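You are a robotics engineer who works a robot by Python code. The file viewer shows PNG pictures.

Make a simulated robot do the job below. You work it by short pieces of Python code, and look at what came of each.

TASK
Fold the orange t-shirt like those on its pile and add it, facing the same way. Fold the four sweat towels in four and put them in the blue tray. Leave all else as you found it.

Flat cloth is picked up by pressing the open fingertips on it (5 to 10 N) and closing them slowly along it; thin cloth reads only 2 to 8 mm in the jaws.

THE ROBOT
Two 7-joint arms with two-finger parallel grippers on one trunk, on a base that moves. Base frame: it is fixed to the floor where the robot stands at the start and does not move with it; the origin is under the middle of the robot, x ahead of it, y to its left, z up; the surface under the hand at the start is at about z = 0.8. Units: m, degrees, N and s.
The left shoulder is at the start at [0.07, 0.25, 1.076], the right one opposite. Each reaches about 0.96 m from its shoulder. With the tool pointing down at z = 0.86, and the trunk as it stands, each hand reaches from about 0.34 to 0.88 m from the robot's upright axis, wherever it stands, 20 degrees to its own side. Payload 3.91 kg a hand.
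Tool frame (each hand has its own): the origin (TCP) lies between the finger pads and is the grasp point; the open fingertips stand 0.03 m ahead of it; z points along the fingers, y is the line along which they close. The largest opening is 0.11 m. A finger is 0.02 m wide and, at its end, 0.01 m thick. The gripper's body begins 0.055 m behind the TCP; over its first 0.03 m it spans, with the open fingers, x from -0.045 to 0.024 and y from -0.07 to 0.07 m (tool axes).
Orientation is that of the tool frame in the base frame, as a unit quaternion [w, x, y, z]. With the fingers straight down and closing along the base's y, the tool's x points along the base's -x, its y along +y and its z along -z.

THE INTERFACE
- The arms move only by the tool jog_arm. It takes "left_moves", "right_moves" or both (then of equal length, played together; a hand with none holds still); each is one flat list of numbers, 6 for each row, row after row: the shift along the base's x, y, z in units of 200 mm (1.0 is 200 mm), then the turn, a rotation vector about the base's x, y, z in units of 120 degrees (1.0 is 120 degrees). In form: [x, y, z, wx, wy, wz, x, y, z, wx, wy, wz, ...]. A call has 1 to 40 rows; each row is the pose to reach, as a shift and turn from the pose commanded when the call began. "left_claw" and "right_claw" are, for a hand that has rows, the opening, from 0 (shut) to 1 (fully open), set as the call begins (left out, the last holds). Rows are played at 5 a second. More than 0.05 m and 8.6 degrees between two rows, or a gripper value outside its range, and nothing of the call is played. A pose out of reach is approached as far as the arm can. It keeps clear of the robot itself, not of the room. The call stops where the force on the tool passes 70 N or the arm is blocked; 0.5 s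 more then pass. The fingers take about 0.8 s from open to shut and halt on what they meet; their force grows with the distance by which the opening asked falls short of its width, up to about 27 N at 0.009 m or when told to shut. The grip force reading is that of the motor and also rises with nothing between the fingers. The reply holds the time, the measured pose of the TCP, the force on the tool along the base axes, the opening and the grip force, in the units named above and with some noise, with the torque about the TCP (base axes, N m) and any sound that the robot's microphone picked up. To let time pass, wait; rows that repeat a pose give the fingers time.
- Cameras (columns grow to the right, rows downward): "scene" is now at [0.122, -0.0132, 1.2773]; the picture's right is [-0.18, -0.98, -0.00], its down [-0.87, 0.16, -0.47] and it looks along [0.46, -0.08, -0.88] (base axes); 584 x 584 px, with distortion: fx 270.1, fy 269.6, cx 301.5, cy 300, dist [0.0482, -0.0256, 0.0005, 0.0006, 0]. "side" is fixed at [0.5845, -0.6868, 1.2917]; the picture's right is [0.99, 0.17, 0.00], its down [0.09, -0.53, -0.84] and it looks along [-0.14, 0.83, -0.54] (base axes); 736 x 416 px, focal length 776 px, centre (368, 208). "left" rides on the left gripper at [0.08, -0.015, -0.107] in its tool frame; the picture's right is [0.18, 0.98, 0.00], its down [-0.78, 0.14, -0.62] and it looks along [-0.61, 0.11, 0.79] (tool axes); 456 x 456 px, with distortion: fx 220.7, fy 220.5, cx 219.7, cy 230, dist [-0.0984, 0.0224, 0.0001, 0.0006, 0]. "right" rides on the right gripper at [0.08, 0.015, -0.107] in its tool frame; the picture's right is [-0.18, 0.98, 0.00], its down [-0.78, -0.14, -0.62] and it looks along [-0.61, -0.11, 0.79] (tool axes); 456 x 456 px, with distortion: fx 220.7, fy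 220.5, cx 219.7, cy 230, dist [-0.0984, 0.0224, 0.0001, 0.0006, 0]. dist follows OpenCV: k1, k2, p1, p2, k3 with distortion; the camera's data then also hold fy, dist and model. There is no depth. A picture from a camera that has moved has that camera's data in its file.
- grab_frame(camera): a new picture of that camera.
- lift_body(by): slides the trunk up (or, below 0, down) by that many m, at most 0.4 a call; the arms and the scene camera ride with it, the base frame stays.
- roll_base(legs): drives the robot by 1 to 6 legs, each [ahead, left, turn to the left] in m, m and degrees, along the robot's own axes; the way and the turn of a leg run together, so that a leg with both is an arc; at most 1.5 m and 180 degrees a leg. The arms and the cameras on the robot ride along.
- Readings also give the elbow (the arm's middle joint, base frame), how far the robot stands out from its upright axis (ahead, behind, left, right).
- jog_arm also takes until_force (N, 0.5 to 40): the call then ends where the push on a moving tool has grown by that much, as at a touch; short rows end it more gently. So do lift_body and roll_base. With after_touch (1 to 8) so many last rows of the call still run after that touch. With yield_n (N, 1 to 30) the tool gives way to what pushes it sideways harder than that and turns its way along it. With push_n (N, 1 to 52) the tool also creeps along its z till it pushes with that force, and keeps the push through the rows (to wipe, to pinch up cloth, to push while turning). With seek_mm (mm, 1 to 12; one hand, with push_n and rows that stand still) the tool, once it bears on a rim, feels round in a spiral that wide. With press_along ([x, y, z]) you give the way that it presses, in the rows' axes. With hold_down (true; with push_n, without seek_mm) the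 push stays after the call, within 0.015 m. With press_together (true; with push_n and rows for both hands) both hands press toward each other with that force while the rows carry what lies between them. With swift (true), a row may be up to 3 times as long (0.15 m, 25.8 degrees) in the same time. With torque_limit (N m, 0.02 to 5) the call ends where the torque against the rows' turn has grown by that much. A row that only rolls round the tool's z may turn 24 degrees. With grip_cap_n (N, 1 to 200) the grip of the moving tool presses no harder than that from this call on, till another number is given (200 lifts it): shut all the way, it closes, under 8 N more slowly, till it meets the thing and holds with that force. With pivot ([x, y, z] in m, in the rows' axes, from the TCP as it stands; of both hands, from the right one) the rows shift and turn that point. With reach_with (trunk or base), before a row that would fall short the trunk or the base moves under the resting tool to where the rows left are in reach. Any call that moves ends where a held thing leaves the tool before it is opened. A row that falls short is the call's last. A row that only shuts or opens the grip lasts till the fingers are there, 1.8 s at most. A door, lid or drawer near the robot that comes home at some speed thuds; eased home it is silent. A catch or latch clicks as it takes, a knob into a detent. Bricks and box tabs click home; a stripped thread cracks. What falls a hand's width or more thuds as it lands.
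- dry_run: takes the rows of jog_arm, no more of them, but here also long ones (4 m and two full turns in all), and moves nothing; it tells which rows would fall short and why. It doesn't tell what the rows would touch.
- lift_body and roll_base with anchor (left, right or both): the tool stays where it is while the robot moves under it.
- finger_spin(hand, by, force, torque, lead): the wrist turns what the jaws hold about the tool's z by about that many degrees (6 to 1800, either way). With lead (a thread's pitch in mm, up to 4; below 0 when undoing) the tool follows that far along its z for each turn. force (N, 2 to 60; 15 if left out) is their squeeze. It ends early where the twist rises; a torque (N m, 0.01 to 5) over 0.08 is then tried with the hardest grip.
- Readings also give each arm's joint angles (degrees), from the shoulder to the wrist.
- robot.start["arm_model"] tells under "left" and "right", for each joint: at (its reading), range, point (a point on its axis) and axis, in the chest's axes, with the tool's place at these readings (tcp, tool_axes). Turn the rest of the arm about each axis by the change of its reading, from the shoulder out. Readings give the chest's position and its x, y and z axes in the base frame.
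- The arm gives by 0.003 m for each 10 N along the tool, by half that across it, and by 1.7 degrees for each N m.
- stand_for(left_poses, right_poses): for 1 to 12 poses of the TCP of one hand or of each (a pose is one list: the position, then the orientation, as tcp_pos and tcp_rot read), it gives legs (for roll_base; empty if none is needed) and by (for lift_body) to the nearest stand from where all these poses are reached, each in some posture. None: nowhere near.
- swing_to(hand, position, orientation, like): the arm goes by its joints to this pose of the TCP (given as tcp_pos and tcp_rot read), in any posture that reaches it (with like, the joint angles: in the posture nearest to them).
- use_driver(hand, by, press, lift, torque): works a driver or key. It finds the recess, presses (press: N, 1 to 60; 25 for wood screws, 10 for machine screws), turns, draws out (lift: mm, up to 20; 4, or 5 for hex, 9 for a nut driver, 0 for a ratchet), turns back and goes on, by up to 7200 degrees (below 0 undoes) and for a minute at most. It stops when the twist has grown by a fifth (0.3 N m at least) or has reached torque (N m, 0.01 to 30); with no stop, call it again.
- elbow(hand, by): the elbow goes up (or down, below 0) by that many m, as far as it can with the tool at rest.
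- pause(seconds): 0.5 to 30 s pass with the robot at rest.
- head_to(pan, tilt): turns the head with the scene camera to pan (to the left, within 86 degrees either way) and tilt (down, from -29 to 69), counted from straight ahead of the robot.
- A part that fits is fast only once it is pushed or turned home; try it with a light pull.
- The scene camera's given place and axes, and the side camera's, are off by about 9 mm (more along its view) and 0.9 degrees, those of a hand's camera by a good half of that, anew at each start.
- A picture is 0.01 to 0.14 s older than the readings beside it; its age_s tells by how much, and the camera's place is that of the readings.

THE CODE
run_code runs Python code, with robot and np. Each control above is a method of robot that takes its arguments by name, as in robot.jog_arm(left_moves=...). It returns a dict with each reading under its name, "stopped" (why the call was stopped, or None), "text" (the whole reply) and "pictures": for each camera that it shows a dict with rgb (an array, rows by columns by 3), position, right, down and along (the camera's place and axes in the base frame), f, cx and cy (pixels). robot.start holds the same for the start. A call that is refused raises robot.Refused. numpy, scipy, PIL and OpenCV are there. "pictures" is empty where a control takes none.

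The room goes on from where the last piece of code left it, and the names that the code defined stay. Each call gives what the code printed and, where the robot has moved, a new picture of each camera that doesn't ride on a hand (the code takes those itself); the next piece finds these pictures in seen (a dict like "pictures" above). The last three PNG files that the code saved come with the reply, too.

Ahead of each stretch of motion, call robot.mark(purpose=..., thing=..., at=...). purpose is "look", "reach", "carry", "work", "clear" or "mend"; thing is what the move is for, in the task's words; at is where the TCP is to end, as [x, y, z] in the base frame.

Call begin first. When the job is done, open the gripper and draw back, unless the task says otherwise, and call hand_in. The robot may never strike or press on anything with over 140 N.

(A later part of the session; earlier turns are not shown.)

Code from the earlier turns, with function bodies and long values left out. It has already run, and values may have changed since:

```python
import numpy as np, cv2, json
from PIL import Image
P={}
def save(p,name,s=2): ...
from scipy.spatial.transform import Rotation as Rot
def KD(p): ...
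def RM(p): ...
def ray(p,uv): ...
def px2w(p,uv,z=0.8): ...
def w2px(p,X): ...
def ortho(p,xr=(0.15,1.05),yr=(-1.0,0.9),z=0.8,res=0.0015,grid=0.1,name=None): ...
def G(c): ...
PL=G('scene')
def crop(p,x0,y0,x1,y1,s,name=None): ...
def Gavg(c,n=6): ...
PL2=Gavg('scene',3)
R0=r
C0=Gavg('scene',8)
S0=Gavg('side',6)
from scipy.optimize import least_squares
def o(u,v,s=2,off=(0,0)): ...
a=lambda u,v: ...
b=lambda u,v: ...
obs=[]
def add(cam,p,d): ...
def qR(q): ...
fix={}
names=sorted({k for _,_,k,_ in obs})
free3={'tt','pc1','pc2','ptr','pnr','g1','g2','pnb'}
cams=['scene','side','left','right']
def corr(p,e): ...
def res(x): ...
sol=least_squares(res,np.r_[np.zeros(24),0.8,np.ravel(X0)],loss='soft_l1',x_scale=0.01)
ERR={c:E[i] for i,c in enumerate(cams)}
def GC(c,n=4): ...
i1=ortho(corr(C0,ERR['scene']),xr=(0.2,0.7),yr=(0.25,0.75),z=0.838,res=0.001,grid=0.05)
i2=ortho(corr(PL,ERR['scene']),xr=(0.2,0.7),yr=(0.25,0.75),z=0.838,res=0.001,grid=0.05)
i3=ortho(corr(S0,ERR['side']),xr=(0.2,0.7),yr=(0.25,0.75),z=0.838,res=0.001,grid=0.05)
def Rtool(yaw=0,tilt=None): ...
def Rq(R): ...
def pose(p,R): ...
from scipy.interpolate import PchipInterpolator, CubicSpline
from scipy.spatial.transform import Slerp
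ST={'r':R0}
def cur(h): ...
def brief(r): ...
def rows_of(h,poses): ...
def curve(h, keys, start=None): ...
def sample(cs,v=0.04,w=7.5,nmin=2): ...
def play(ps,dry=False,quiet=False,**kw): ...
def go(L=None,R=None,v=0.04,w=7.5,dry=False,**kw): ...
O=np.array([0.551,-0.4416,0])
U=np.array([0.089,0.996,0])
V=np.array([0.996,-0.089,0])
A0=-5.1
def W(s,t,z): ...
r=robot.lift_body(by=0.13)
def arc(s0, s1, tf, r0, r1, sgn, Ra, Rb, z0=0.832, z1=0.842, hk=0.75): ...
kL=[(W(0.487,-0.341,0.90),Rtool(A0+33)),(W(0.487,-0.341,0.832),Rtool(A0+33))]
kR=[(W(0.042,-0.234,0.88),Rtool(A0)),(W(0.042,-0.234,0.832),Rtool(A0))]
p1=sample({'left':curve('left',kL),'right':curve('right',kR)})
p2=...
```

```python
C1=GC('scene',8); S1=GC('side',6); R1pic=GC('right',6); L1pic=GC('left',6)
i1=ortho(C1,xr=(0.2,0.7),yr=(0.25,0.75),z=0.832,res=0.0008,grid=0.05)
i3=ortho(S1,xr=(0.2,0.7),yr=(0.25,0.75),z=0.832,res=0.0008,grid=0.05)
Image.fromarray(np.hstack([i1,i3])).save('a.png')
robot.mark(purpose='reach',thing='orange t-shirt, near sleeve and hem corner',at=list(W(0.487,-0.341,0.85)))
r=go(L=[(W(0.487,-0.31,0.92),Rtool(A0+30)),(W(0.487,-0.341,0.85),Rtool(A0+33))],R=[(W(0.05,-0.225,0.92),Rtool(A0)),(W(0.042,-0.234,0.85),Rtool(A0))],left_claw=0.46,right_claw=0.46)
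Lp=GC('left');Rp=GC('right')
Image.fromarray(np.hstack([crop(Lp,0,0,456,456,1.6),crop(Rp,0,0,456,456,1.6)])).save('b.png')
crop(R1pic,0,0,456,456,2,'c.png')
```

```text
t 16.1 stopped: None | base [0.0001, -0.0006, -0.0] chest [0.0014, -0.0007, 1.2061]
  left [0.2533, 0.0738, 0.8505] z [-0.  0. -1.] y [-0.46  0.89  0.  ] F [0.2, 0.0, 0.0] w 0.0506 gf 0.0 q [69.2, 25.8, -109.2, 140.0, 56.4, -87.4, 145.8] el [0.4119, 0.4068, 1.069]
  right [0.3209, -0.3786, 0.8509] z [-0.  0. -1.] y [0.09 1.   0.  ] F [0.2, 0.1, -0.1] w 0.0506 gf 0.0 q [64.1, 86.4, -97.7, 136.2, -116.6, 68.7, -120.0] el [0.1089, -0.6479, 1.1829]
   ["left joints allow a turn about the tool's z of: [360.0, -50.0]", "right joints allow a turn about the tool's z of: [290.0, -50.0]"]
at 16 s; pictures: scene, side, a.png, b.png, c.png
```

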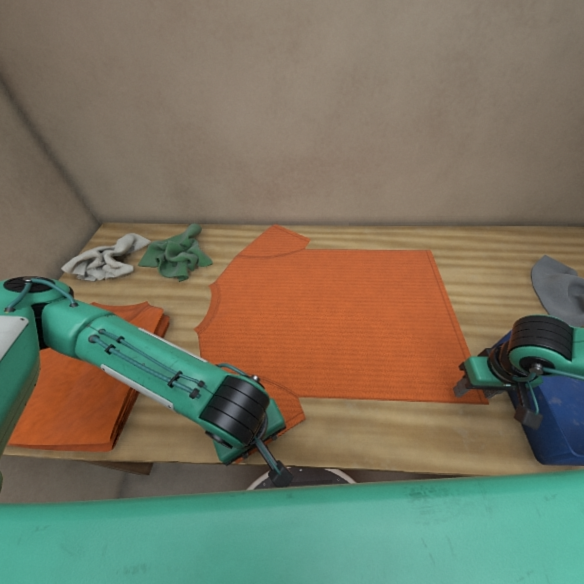

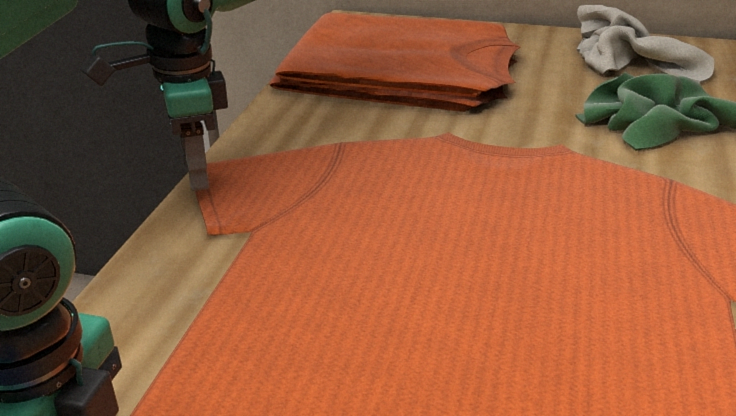

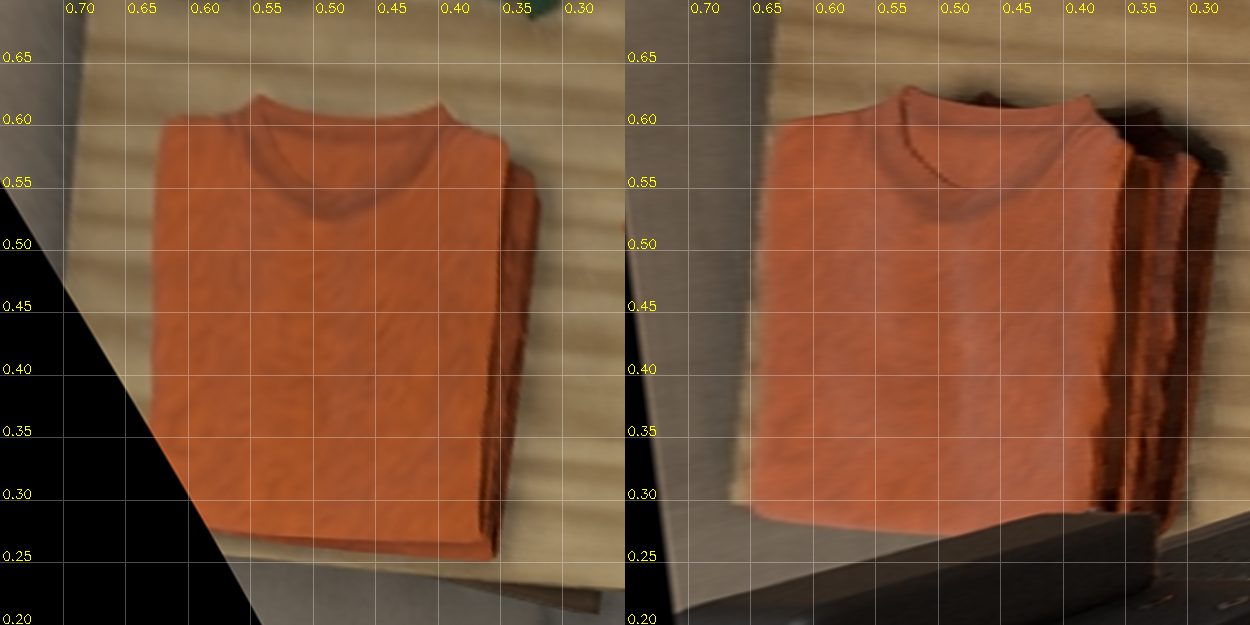

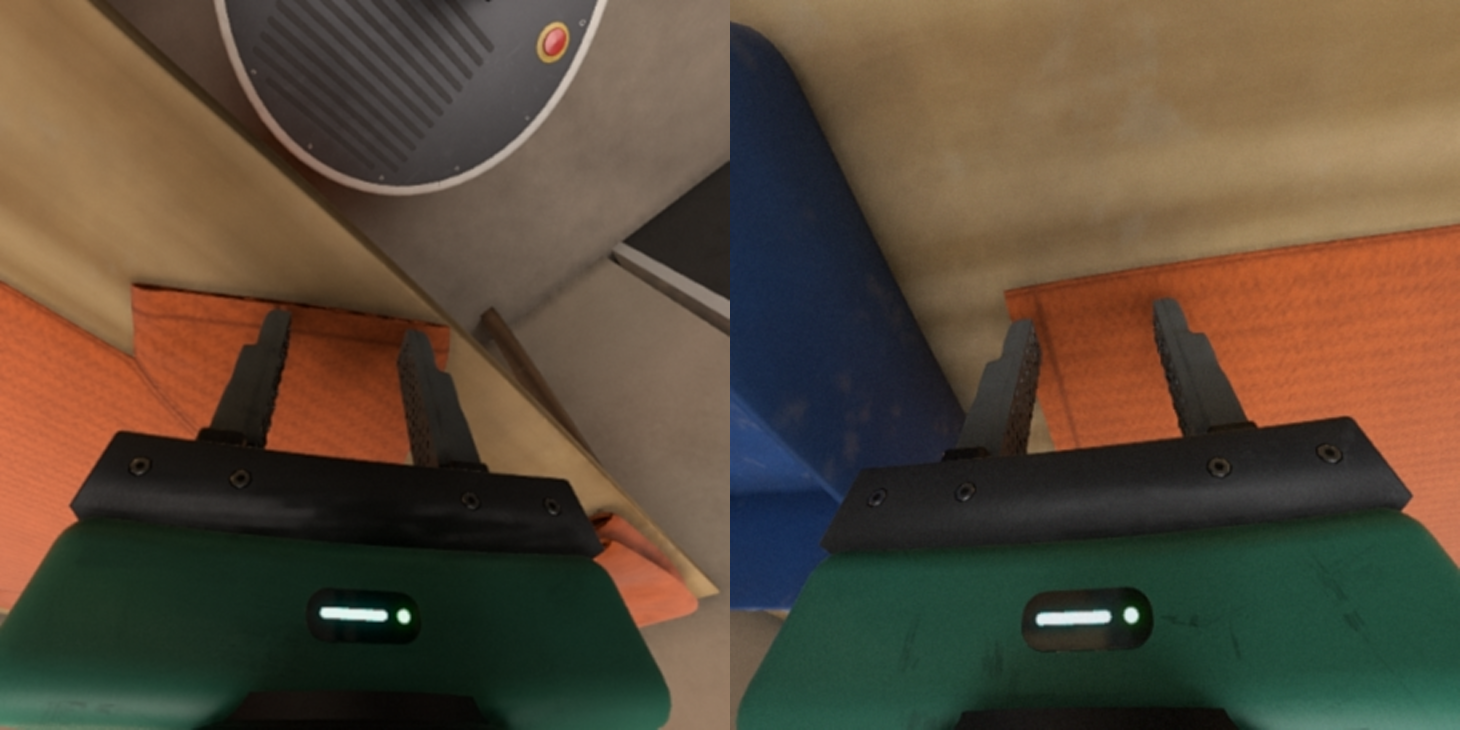

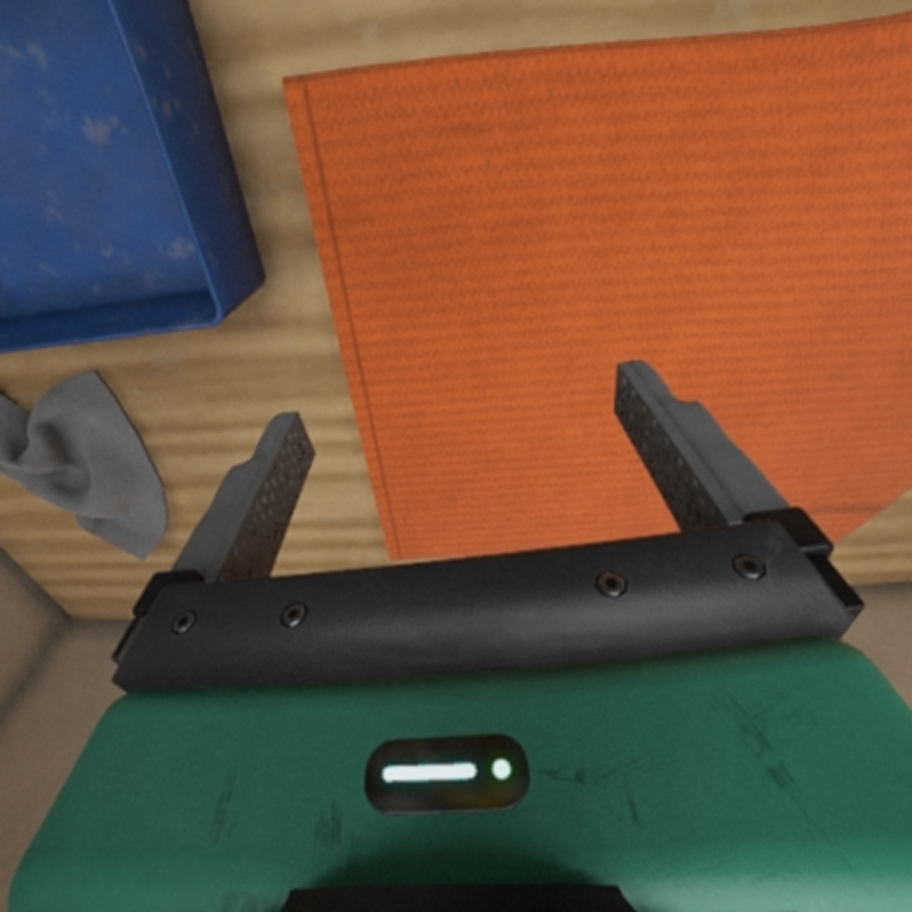

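```python
def fingers(h,r=None,z=None):
    r=r or ST['r']; p=np.array(r[h+'_tcp_pos']);R=qR(r[h+'_tcp_rot']);w=r[h+'_grip_width']/2; out=[]
    for sg in (1,-1):
        q=p+R.apply([[-.01,sg*w,.03],[.01,sg*w,.03],[.01,sg*(w+.01),.03],[-.01,sg*(w+.01),.03]])
        if z is not None: q[:,2]=z
        out.append(q)
    return out
def draw(p,polys,s=3,box=None,cols=((0,255,0),(0,255,255),(255,0,255),(255,255,255))):
    box=box or (0,0,p['rgb'].shape[1],p['rgb'].shape[0]); im=crop(p,*box,s).copy()
    for i,g in enumerate(polys):
        for q in g:
            uv=(w2px(p,q)-box[:2]+0.5)*s-0.5; cv2.polylines(im,[uv.round().astype('i4')],True,cols[i%len(cols)],1)
    return im
ims=[]
for h in ('left','right'):
    p=Gavg(h,4); row=[]
    for q in (p,corr(p,ERR[h])):
        row.append(draw(q,[fingers(h),fingers(h,z=0.803)],3,(110,150,330,300)))
    ims.append(np.hstack(row))
Image.fromarray(np.vstack(ims)).save('a.png')
```

```text
at 16 s; pictures: a.png
```

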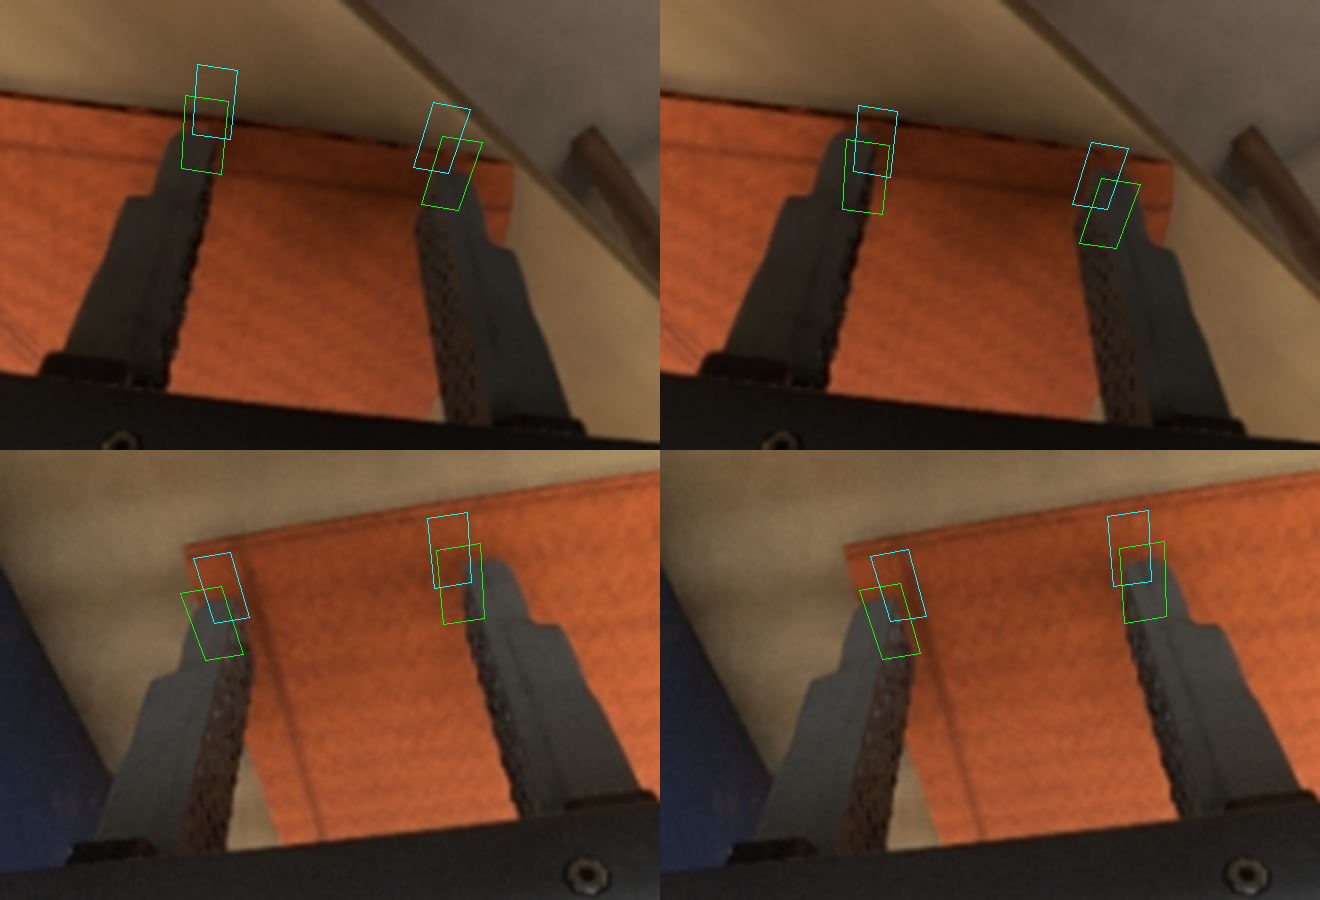

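```python
Lq=Gavg('left',4);Rq_=Gavg('right',4)
def tipadd(h,p,r,nm,uvm,uvp):
    pp=np.array(r[h+'_tcp_pos']);R=qR(r[h+'_tcp_rot']);w=r[h+'_grip_width']/2+0.005
    for sg,uv in ((-1,uvm),(1,uvp)):
        n=nm+str(sg); hard[n]=pp+R.apply([0.009,sg*w,0.0295]); obs.append((h,p,n,uv))
hard={}
c3=lambda u,v:o(u,v,3,(110,150))
tipadd('left',Lq,ST['r'],'tl1',c3(198,128),c3(450,168)); tipadd('right',Rq_,ST['r'],'tr1',c3(217,150),c3(481,110))
tipadd('left',P['left'],robot.start,'tl0',o(264,376),o(597,426)); tipadd('right',P['right'],robot.start,'tr0',o(287,412),o(631,361))
add('left',Lq,dict(nco=c3(513,161),nci=o(132,284,1.6),nap=o(135,358,1.6)))
add('right',Rq_,dict(nhem=c3(183,96)))
add('right',corr(R1pic,-ERR['right']),dict(nhem=o(283,78),fhem=o(388,559),tb=o(264,281),tt=o(218,323)))
obs=[x for x in obs if not (x[2]=='ptr' and x[0]=='side') and not (x[2]=='pc2' and x[0]=='left')]
def res(x):
    E=x[:24].reshape(4,6); zt=x[24]; X=x[25:].reshape(-1,3); r=[]
    for c,p,k,v in obs:
        sg=0.5 if k in hard else (1.5 if k in fix else (2.0 if c in('left','right') else 0.7))
        r+=list((w2px(corr(p,E[cams.index(c)]),hard[k] if k in hard else X[names.index(k)])[0]-v)/sg)
    for i,c in enumerate(cams):
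        f=1 if i<2 else 0.6; r+=list(E[i,:3]/(0.006*f))+list(E[i,3:]/(np.radians(0.55)*f))
    for i,n in enumerate(names):
        if n in fix: r+=list((X[i]-fix[n])/0.003)
        elif n not in free3: r.append((X[i,2]-zt)/0.001)
    return np.array(r)
sol=least_squares(res,sol.x,loss='soft_l1',x_scale=0.01)
E=sol.x[:24].reshape(4,6); print('zt',sol.x[24]); print(np.c_[E[:,:3]*1000,np.degrees(E[:,3:])].round(2))
XP={n:sol.x[25:].reshape(-1,3)[i] for i,n in enumerate(names)}
for n in names: print(n,XP[n].round(4))
rr=res(sol.x)[:2*len(obs)].reshape(-1,2); print('rms',rr.std()); print([(obs[i][0],obs[i][2],rr[i].round(1)) for i in range(len(obs)) if abs(rr[i]).max()>2])
ERR={c:E[i] for i,c in enumerate(cams)}
Image.fromarray(np.hstack([draw(GC(h),[fingers(h),fingers(h,z=0.803)],3,(110,150,330,300)) for h in ('left','right')])).save('a.png')
```

```text
zt 0.8039231269633074
[[ 8.97 -4.47  1.61  0.28  0.73 -0.54]
 [ 1.76  1.24  1.41  0.29  0.01 -0.66]
 [ 2.57 -5.01 -1.23 -0.36 -0.01 -0.18]
 [-3.84 -2.38  2.34  0.16  0.17  0.56]]
LfA [0.604  0.1527 0.9363]
LfB [0.6023 0.0318 0.9362]
RfA [ 0.4404 -0.2681  0.9161]
RfB [ 0.4412 -0.3879  0.9158]
fap [ 0.8341 -0.0524  0.8039]
fci [ 0.8819 -0.073   0.804 ]
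fco [0.9696 0.0379 0.8039]
fcol [0.6888 0.2497 0.8041]
fhem [ 0.7954 -0.4637  0.8039]
fsh [0.8154 0.1794 0.8037]
g1 [0.7637 0.4695 0.8231]
g2 [0.7826 0.2509 0.8043]
nap [ 0.3393 -0.007   0.8038]
nci [ 0.2941 -0.0198  0.8043]
nco [0.2209 0.1185 0.8039]
ncol [0.5368 0.2643 0.8036]
nhem [ 0.3052 -0.4184  0.8039]
nsh [0.3975 0.2154 0.8037]
pc1 [0.6543 0.5767 0.8007]
pc2 [0.6242 0.4029 0.8241]
pnb [0.2567 0.3637 0.8173]
pnr [0.2664 0.359  0.8402]
ptr [0.5907 0.3499 0.83  ]
tb [ 0.4326 -0.4816  0.8041]
tt [ 0.4351 -0.4838  0.8955]
rms 0.6945993772555333
[('left', 'ncol', array([-0.9, -2.1])), ('left', 'nco', array([ 2.2, -1.4])), ('left', 'nci', array([ 0.5, -3.2])), ('left', 'nap', array([-0.9, -2.5])), ('right', 'nhem', array([0.2, 2.4]))]
at 16 s; pictures: a.png
```

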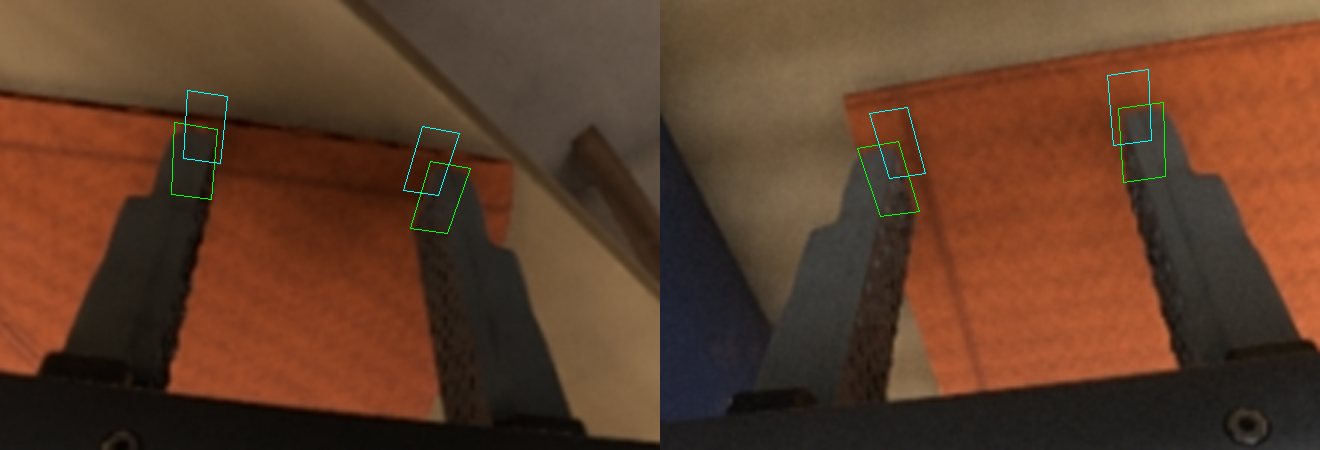

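```python
def sh(h,d,rot=None):
    p,R=cur(h); return (p+np.array(d,float), R if rot is None else Rot.from_rotvec(np.radians(rot))*R)
pl,Rl=cur('left');pr,Rr=cur('right')
go(L=[(pl+[0.007,0.0105,-0.010],Rl)],R=[(pr+[0.003,0,-0.010],Rr)],quiet=True)
r=robot.jog_arm(left_moves=[0.]*6*5,right_moves=[0.]*6*5,push_n=7); ST['r']=r; brief(r)
def hands(name='a.png',s=1.6,box=(0,0,456,456)):
    Image.fromarray(np.hstack([crop(Gavg(h,3),*box,s) for h in ('left','right')])).save(name)
hands('a.png',3,(110,130,330,300))
```

```text
t 18.8 stopped: None | base [0.0001, -0.0006, -0.0] chest [0.001, -0.0004, 1.2065]
  left [0.2594, 0.0845, 0.8329] z [ 0.  0. -1.] y [-0.46  0.89  0.  ] F [1.3, 1.6, 8.8] w 0.0506 gf 0.0 q [68.1, 28.4, -110.9, 138.7, 53.6, -85.4, 143.1] el [0.4022, 0.424, 1.0637]
  right [0.3234, -0.3784, 0.832] z [ 0.  0. -1.] y [0.09 1.   0.  ] F [0.3, -1.9, 5.3] w 0.0506 gf 0.0 q [62.2, 84.6, -98.6, 134.2, -118.9, 66.8, -119.1] el [0.1189, -0.646, 1.1759]
   ["left joints allow a turn about the tool's z of: [350.0, -60.0]", "right joints allow a turn about the tool's z of: [290.0, -50.0]"]
at 19 s; pictures: scene, side, a.png
```

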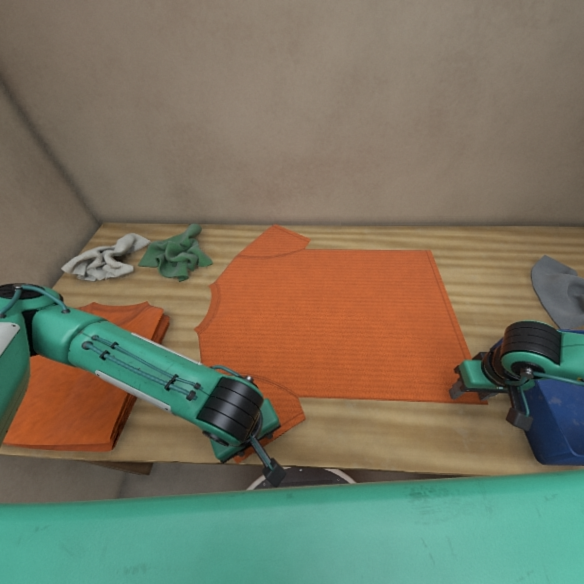

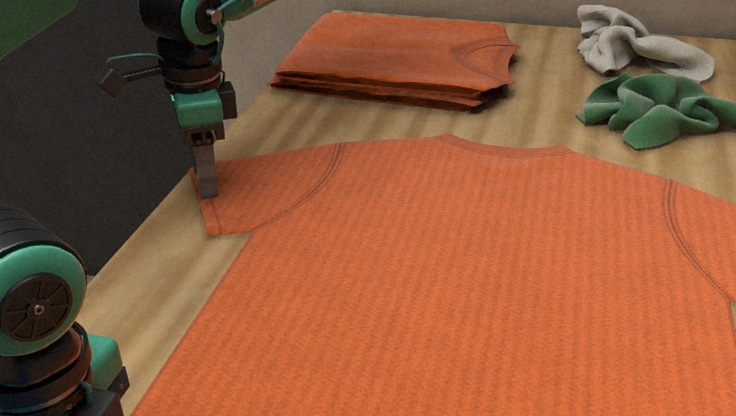

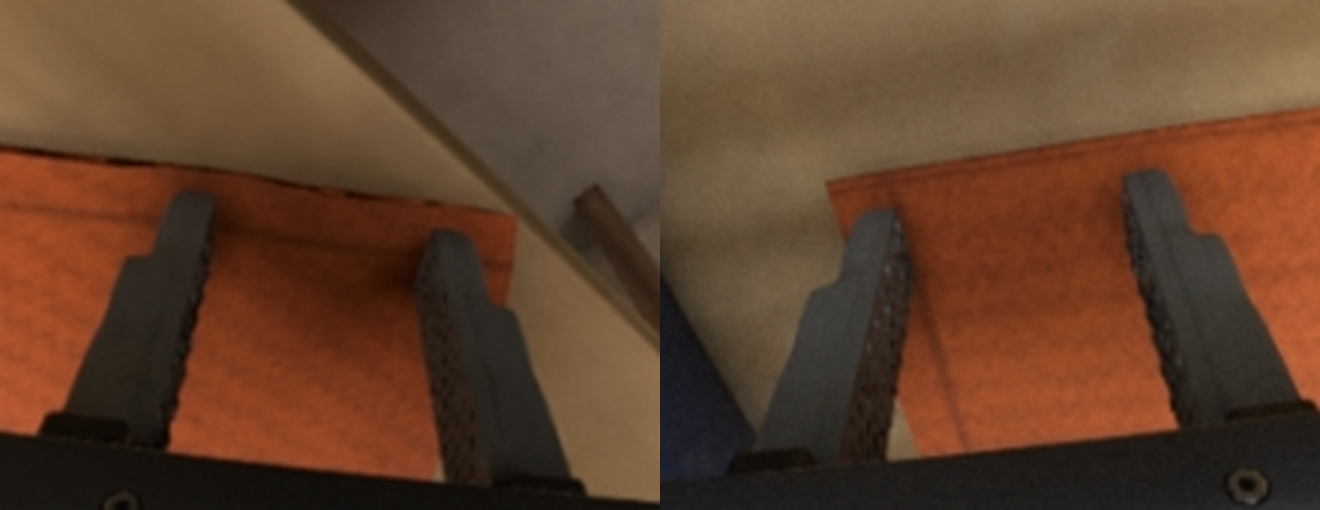

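```python
def lin(d,n,hold=0):
    out=[]
    for i in range(n+hold): out+=list(np.array(d,float)*min(1,(i+1)/n)/0.2)+[0,0,0]
    return [float(x) for x in out]
robot.mark(purpose='work',thing='orange t-shirt, pinch near sleeve and hem corner',at=[0.2594,0.0845,0.833])
r=robot.jog_arm(left_moves=lin([0,0,0],3,4),right_moves=lin(U*0.02,3,4),left_claw=0,right_claw=0,push_n=7,grip_cap_n=6); ST['r']=r; brief(r)
hands('a.png',3,(110,130,330,300))
```

```text
t 20.8 stopped: None | base [0.0001, -0.0006, -0.0] chest [0.0009, -0.0005, 1.2062]
  left [0.2598, 0.0844, 0.8329] z [ 0.  0. -1.] y [-0.47  0.88  0.  ] F [1.0, -1.5, 7.4] w 0.0267 gf 0.8 q [68.0, 28.5, -110.7, 138.7, 53.6, -85.4, 143.1] el [0.4008, 0.425, 1.064]
  right [0.3259, -0.358, 0.8319] z [ 0.01  0.   -1.  ] y [0.09 1.   0.  ] F [-1.1, -0.4, 8.4] w 0.0292 gf 1.5 q [61.8, 81.7, -98.2, 135.2, -120.4, 68.3, -115.1] el [0.137, -0.6432, 1.1661]
   ["left joints allow a turn about the tool's z of: [350.0, -60.0]", "right joints allow a turn about the tool's z of: [290.0, -50.0]"]
at 21 s; pictures: scene, side, a.png
```

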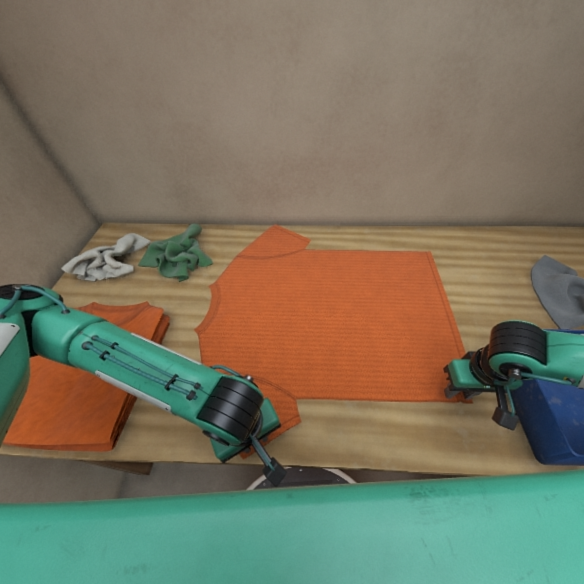

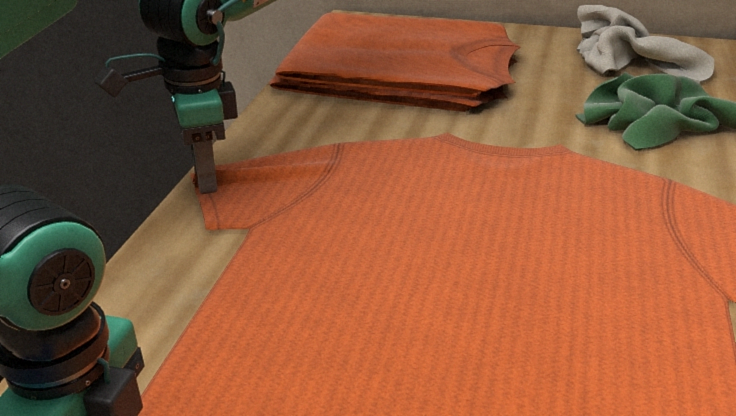

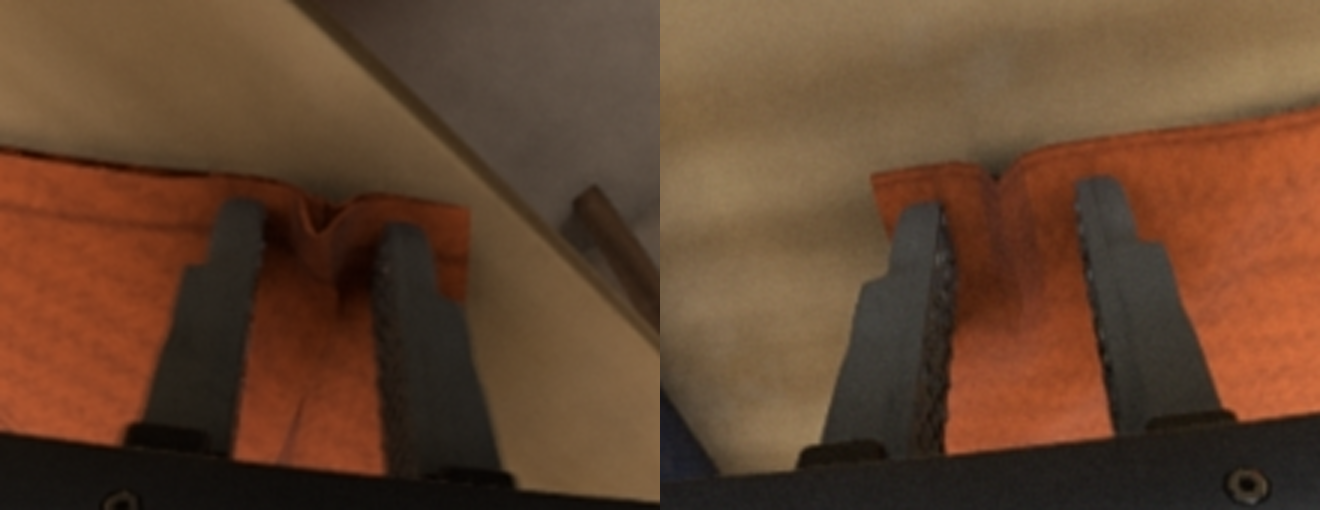

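```python
r=robot.jog_arm(left_moves=lin([0,0,0],2,2),right_moves=lin(U*0.003,2,2),left_claw=0,right_claw=0,push_n=6,grip_cap_n=200); ST['r']=r; brief(r)
hands('a.png',3,(110,130,330,300))
C=GC('scene'); ortho(C,xr=(0.15,1.05),yr=(-0.65,0.4),z=0.803,res=0.001,name='b.png')
```

```text
t 24.0 stopped: None | base [0.0001, -0.0006, -0.0] chest [0.001, -0.0004, 1.2062]
  left [0.2598, 0.0847, 0.833] z [ 0. -0. -1.] y [-0.46  0.89 -0.  ] F [0.6, 1.0, 7.1] w 0.0042 gf 26.7 q [67.8, 28.7, -110.7, 138.8, 53.4, -85.4, 143.0] el [0.4009, 0.426, 1.063]
  right [0.3262, -0.356, 0.8319] z [ 0.01 -0.   -1.  ] y [0.09 1.   0.  ] F [-0.2, -1.7, 5.3] w 0.0044 gf 18.1 q [61.6, 81.4, -98.0, 135.3, -120.5, 68.6, -114.6] el [0.1389, -0.6429, 1.1652]
   ["left joints allow a turn about the tool's z of: [350.0, -60.0]", "right joints allow a turn about the tool's z of: [290.0, -60.0]"]
at 24 s; pictures: scene, side, a.png, b.png
```

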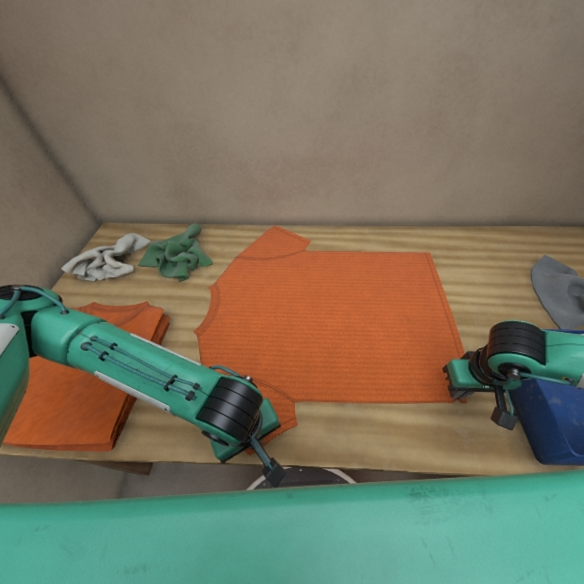

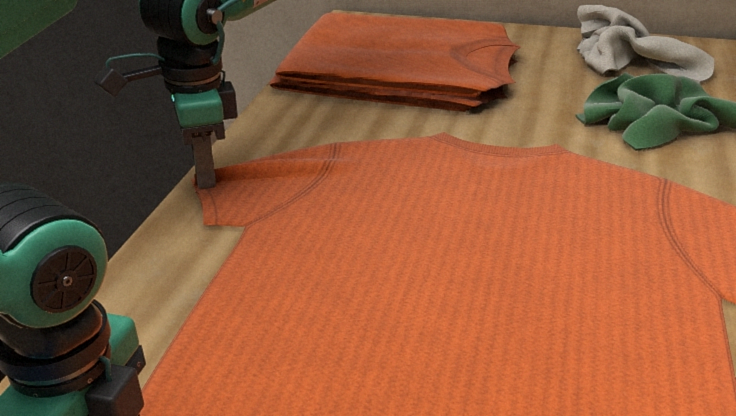

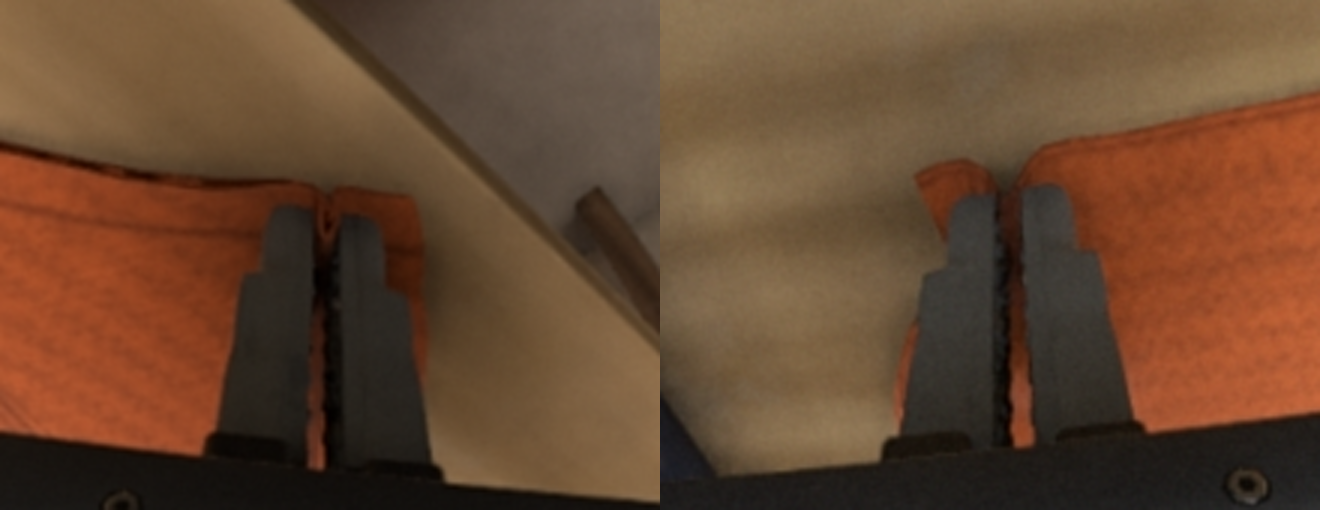

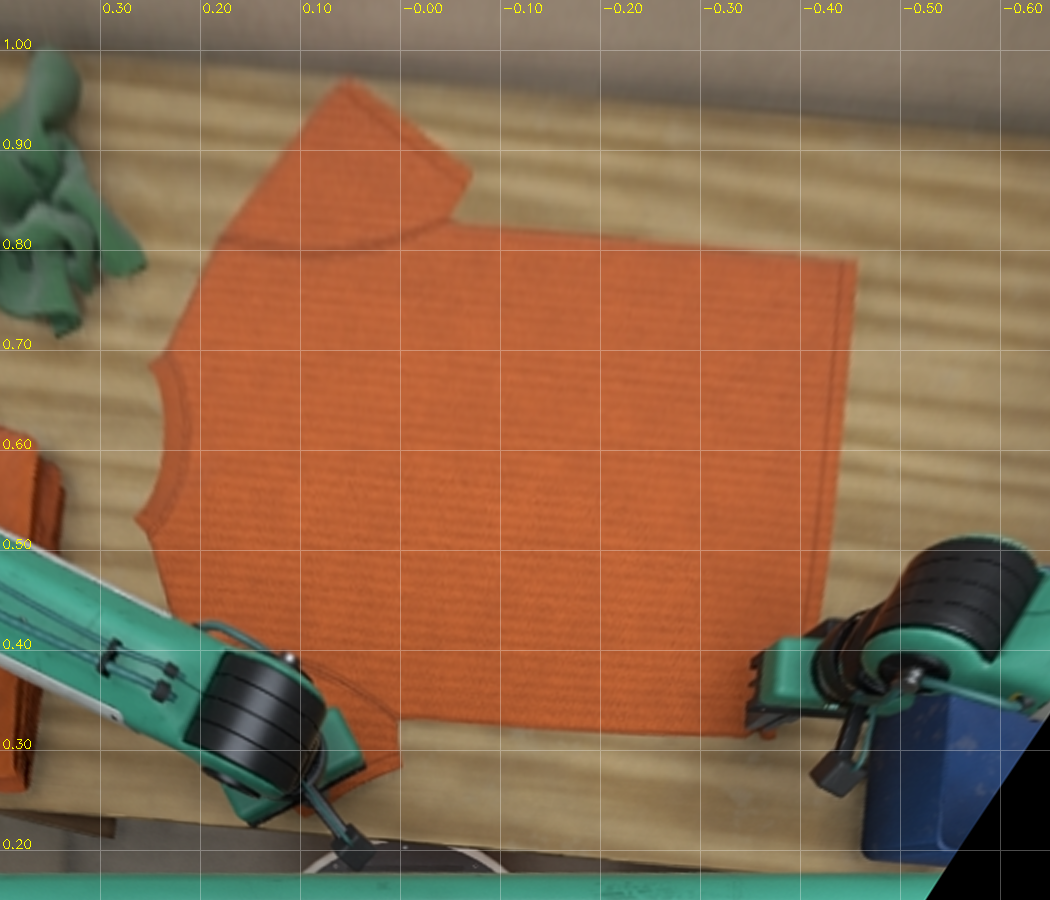

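```python
O=np.array([0.544,-0.437,0])
def ST_(p): d=np.array(p)-O; return float(d@U),float(d@V)
def tip(h): p,R=cur(h); return p+R.apply([0,0,0.03])
def T(p,R): return (np.array(p,float)-R.apply([0,0,0.03]),R)
def farc(h,end,Rb,H,pw=1.0):
    a=tip(h); Ra=cur(h)[1]; end=np.array(end,float); sl=Slerp([0,1],Rot.concatenate([Ra,Rb]))
    def c(x):
        x=np.atleast_1d(x); th=np.pi*x; f=(1-np.cos(th))/2
        f=pw*f+(1-pw)*x
        p=a+np.outer(f,end-a); p[:,2]+=H*np.sin(th); R=sl(x)
        return p-R.apply([0,0,0.03]),R
    return c
print(ST_(tip('left')),ST_(tip('right')))
eL=W(0.497,0.037,0.817); eR=W(0.06,-0.067,0.817)
ps=sample({'left':farc('left',eL,Rtool(A0-20,[0,15,0]),0.125,0.8),'right':farc('right',eR,Rtool(A0,[0,30,0]),0.06,0.8)},v=0.024,w=5)
robot.mark(purpose='work',thing='orange t-shirt, fold the near side in',at=list(ps['left'][-1][0]))
r=play(ps)
hands('a.png')
C=GC('scene'); ortho(C,xr=(0.15,1.05),yr=(-0.65,0.4),z=0.803,res=0.001,name='b.png')
```

```text
(0.4942058947408212, -0.32945556311614604) (0.06129973610223641, -0.22395798467353648)
t 29.1 stopped: None | base [0.0001, -0.0006, -0.0] chest [0.0024, -0.0004, 1.2067]
  left [0.6327, 0.0557, 0.8436] z [-0.25  0.   -0.97] y [ 0.41  0.91 -0.1 ] F [-0.2, 0.0, 0.1] w 0.0042 gf 27.0 q [77.2, 15.1, -96.2, 67.5, 93.6, -85.2, 27.3] el [0.4509, 0.335, 1.1169]
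  right [0.497, -0.3707, 0.8409] z [-0.5  -0.   -0.87] y [ 0.07  1.   -0.04] F [0.4, -0.1, 0.7] w 0.0044 gf 18.1 q [70.6, 55.4, -92.3, 90.8, -84.0, 96.3, -139.5] el [0.2999, -0.5681, 1.1241]
   ["left joints allow a turn about the tool's z of: [190.0, -140.0]", "right joints allow a turn about the tool's z of: [310.0, -30.0]"]
at 29 s; pictures: scene, side, a.png, b.png
```

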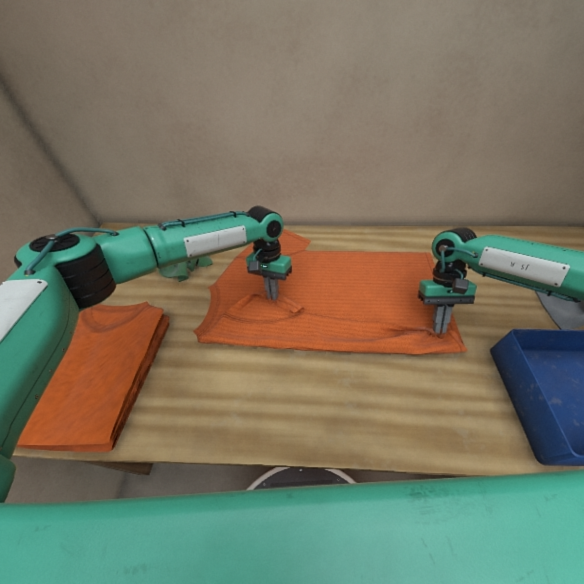

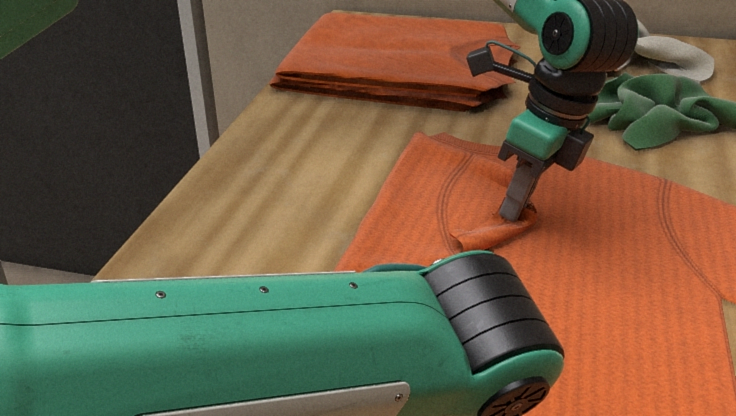

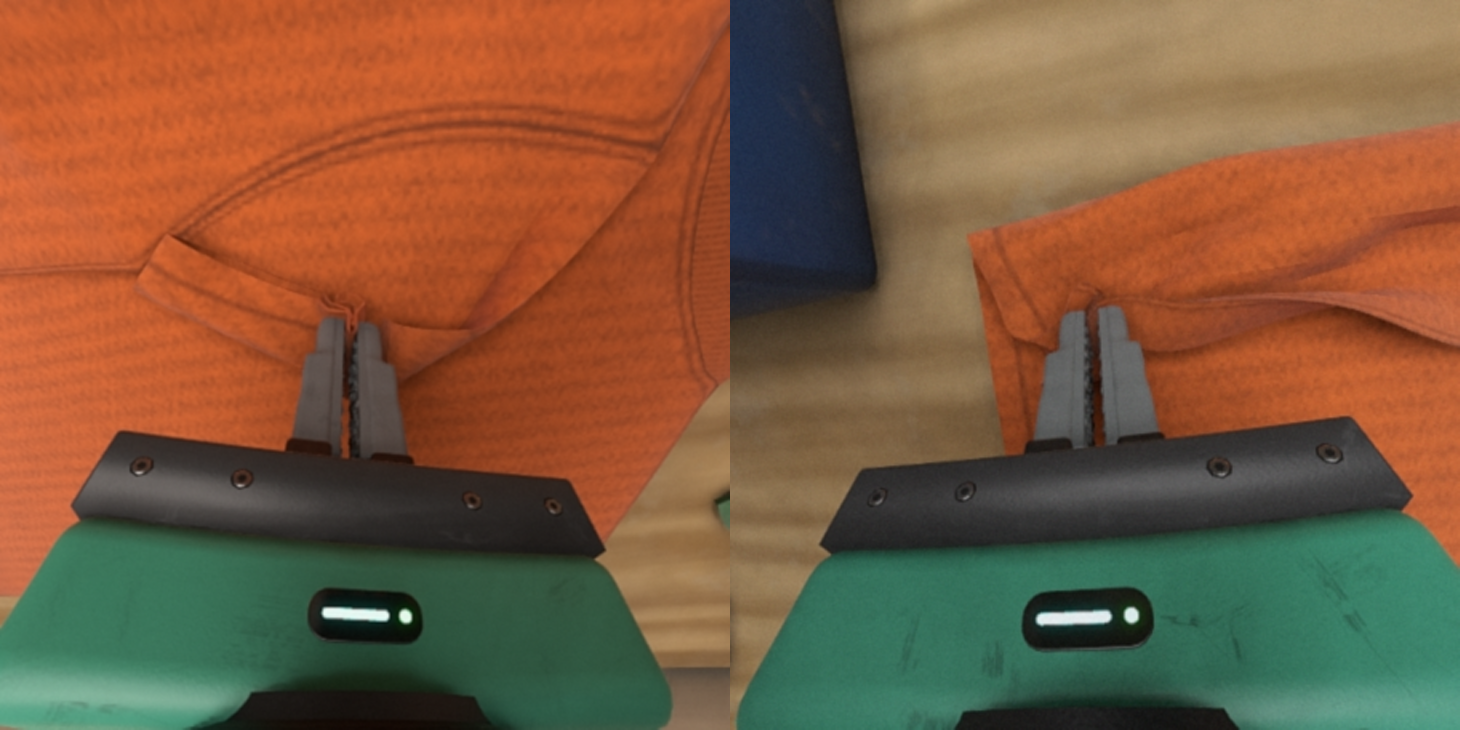

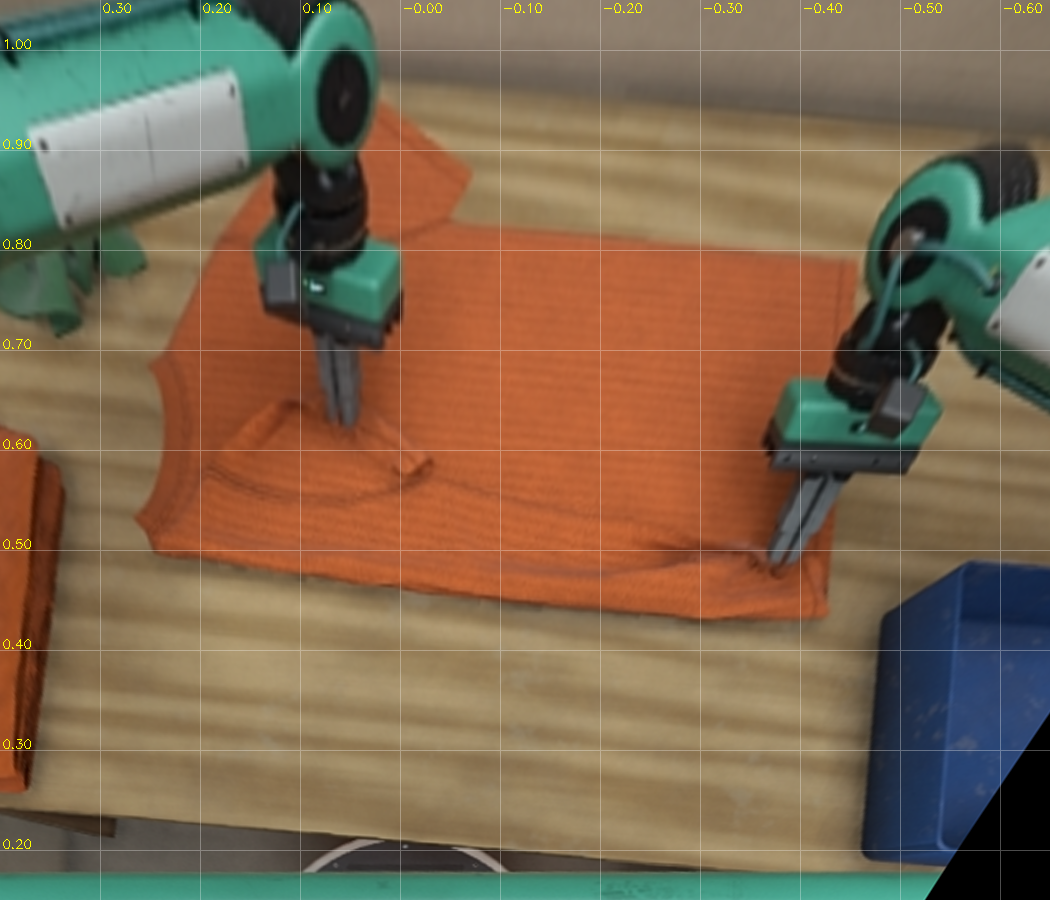

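```python
def Rt(yaw,tl):  # yaw, then tilt about the closing axis; +: wrist toward +x (for yaw 0)
    return Rot.from_euler('z',yaw,degrees=True)*Rot.from_euler('y',tl,degrees=True)*qR([0,0,1,0])
kL=[T(W(0.497,-0.04,0.885),Rt(A0-10,20)),T(W(0.497,-0.135,0.93),Rt(A0,20)),T(W(0.497,-0.06,0.885),Rt(A0-10,35)),T(W(0.497,0.002,0.824),Rt(A0-20,45))]
kR=[T(W(0.06,-0.115,0.838),Rt(A0,30)),T(W(0.06,-0.165,0.845),Rt(A0,25)),T(W(0.06,-0.13,0.84),Rt(A0,38)),T(W(0.06,-0.10,0.824),Rt(A0,48))]
go(kL,kR,v=0.024,w=5,dry=True)
```

```text
DRY 20 every row is in reach
at 29 s; pictures: scene, side
```

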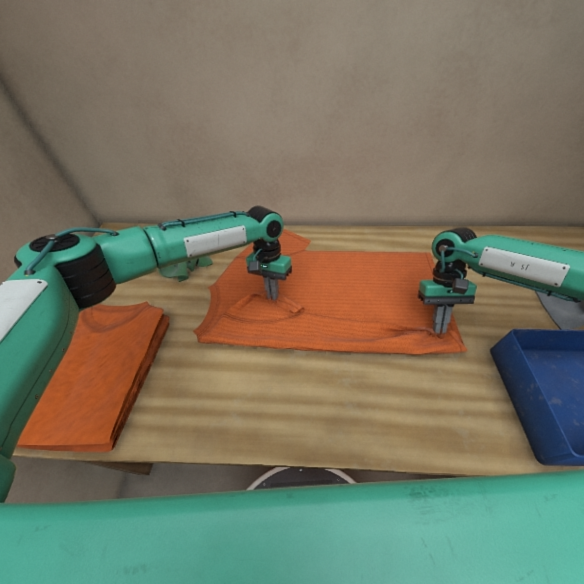

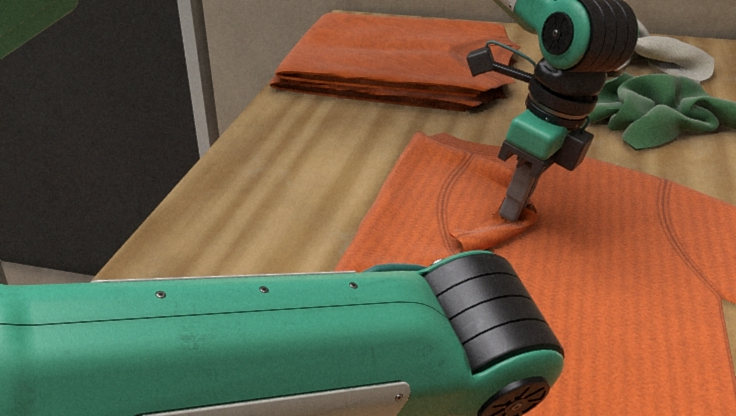

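```python
robot.mark(purpose='mend',thing='orange t-shirt, near fold too deep',at=list(kL[-1][0]))
r=go(kL,kR,v=0.024,w=5)
hands('a.png')
def shirt_ortho(C,name,lines=(-0.14,0.14),z=0.806,xr=(0.25,1.0),yr=(-0.55,0.35),res=0.0008):
    im=ortho(C,xr=xr,yr=yr,z=z,res=res)
    f=lambda p:(int(round((yr[1]-p[1])/res)),int(round((xr[1]-p[0])/res)))
    for t in lines:
        for s in np.arange(-0.03,0.73,0.02): cv2.circle(im,f(W(s,t,0)),1,(0,255,255),-1)
    Image.fromarray(im).save(name)
shirt_ortho(GC('scene'),'b.png')
```

```text
t 33.6 stopped: None | base [0.0001, -0.0006, -0.0] chest [0.0026, -0.0008, 1.2068]
  left [0.6102, 0.0481, 0.8456] z [-0.65  0.3  -0.7 ] y [ 0.42  0.91 -0.  ] F [0.4, 0.1, -1.6] w 0.0042 gf 26.8 q [76.1, -3.7, -106.0, 36.1, 106.3, -113.6, 16.5] el [0.4551, 0.2048, 1.1051]
  right [0.4725, -0.37, 0.8436] z [-0.74  0.07 -0.67] y [ 0.09  1.   -0.  ] F [1.0, 0.1, -0.2] w 0.0044 gf 18.0 q [68.6, 52.1, -93.1, 82.8, -72.3, 107.4, -142.8] el [0.313, -0.553, 1.1099]
   ["left joints allow a turn about the tool's z of: [180.0, -160.0]", "right joints allow a turn about the tool's z of: [330.0, -30.0]"]
at 34 s; pictures: scene, side, a.png, b.png
```

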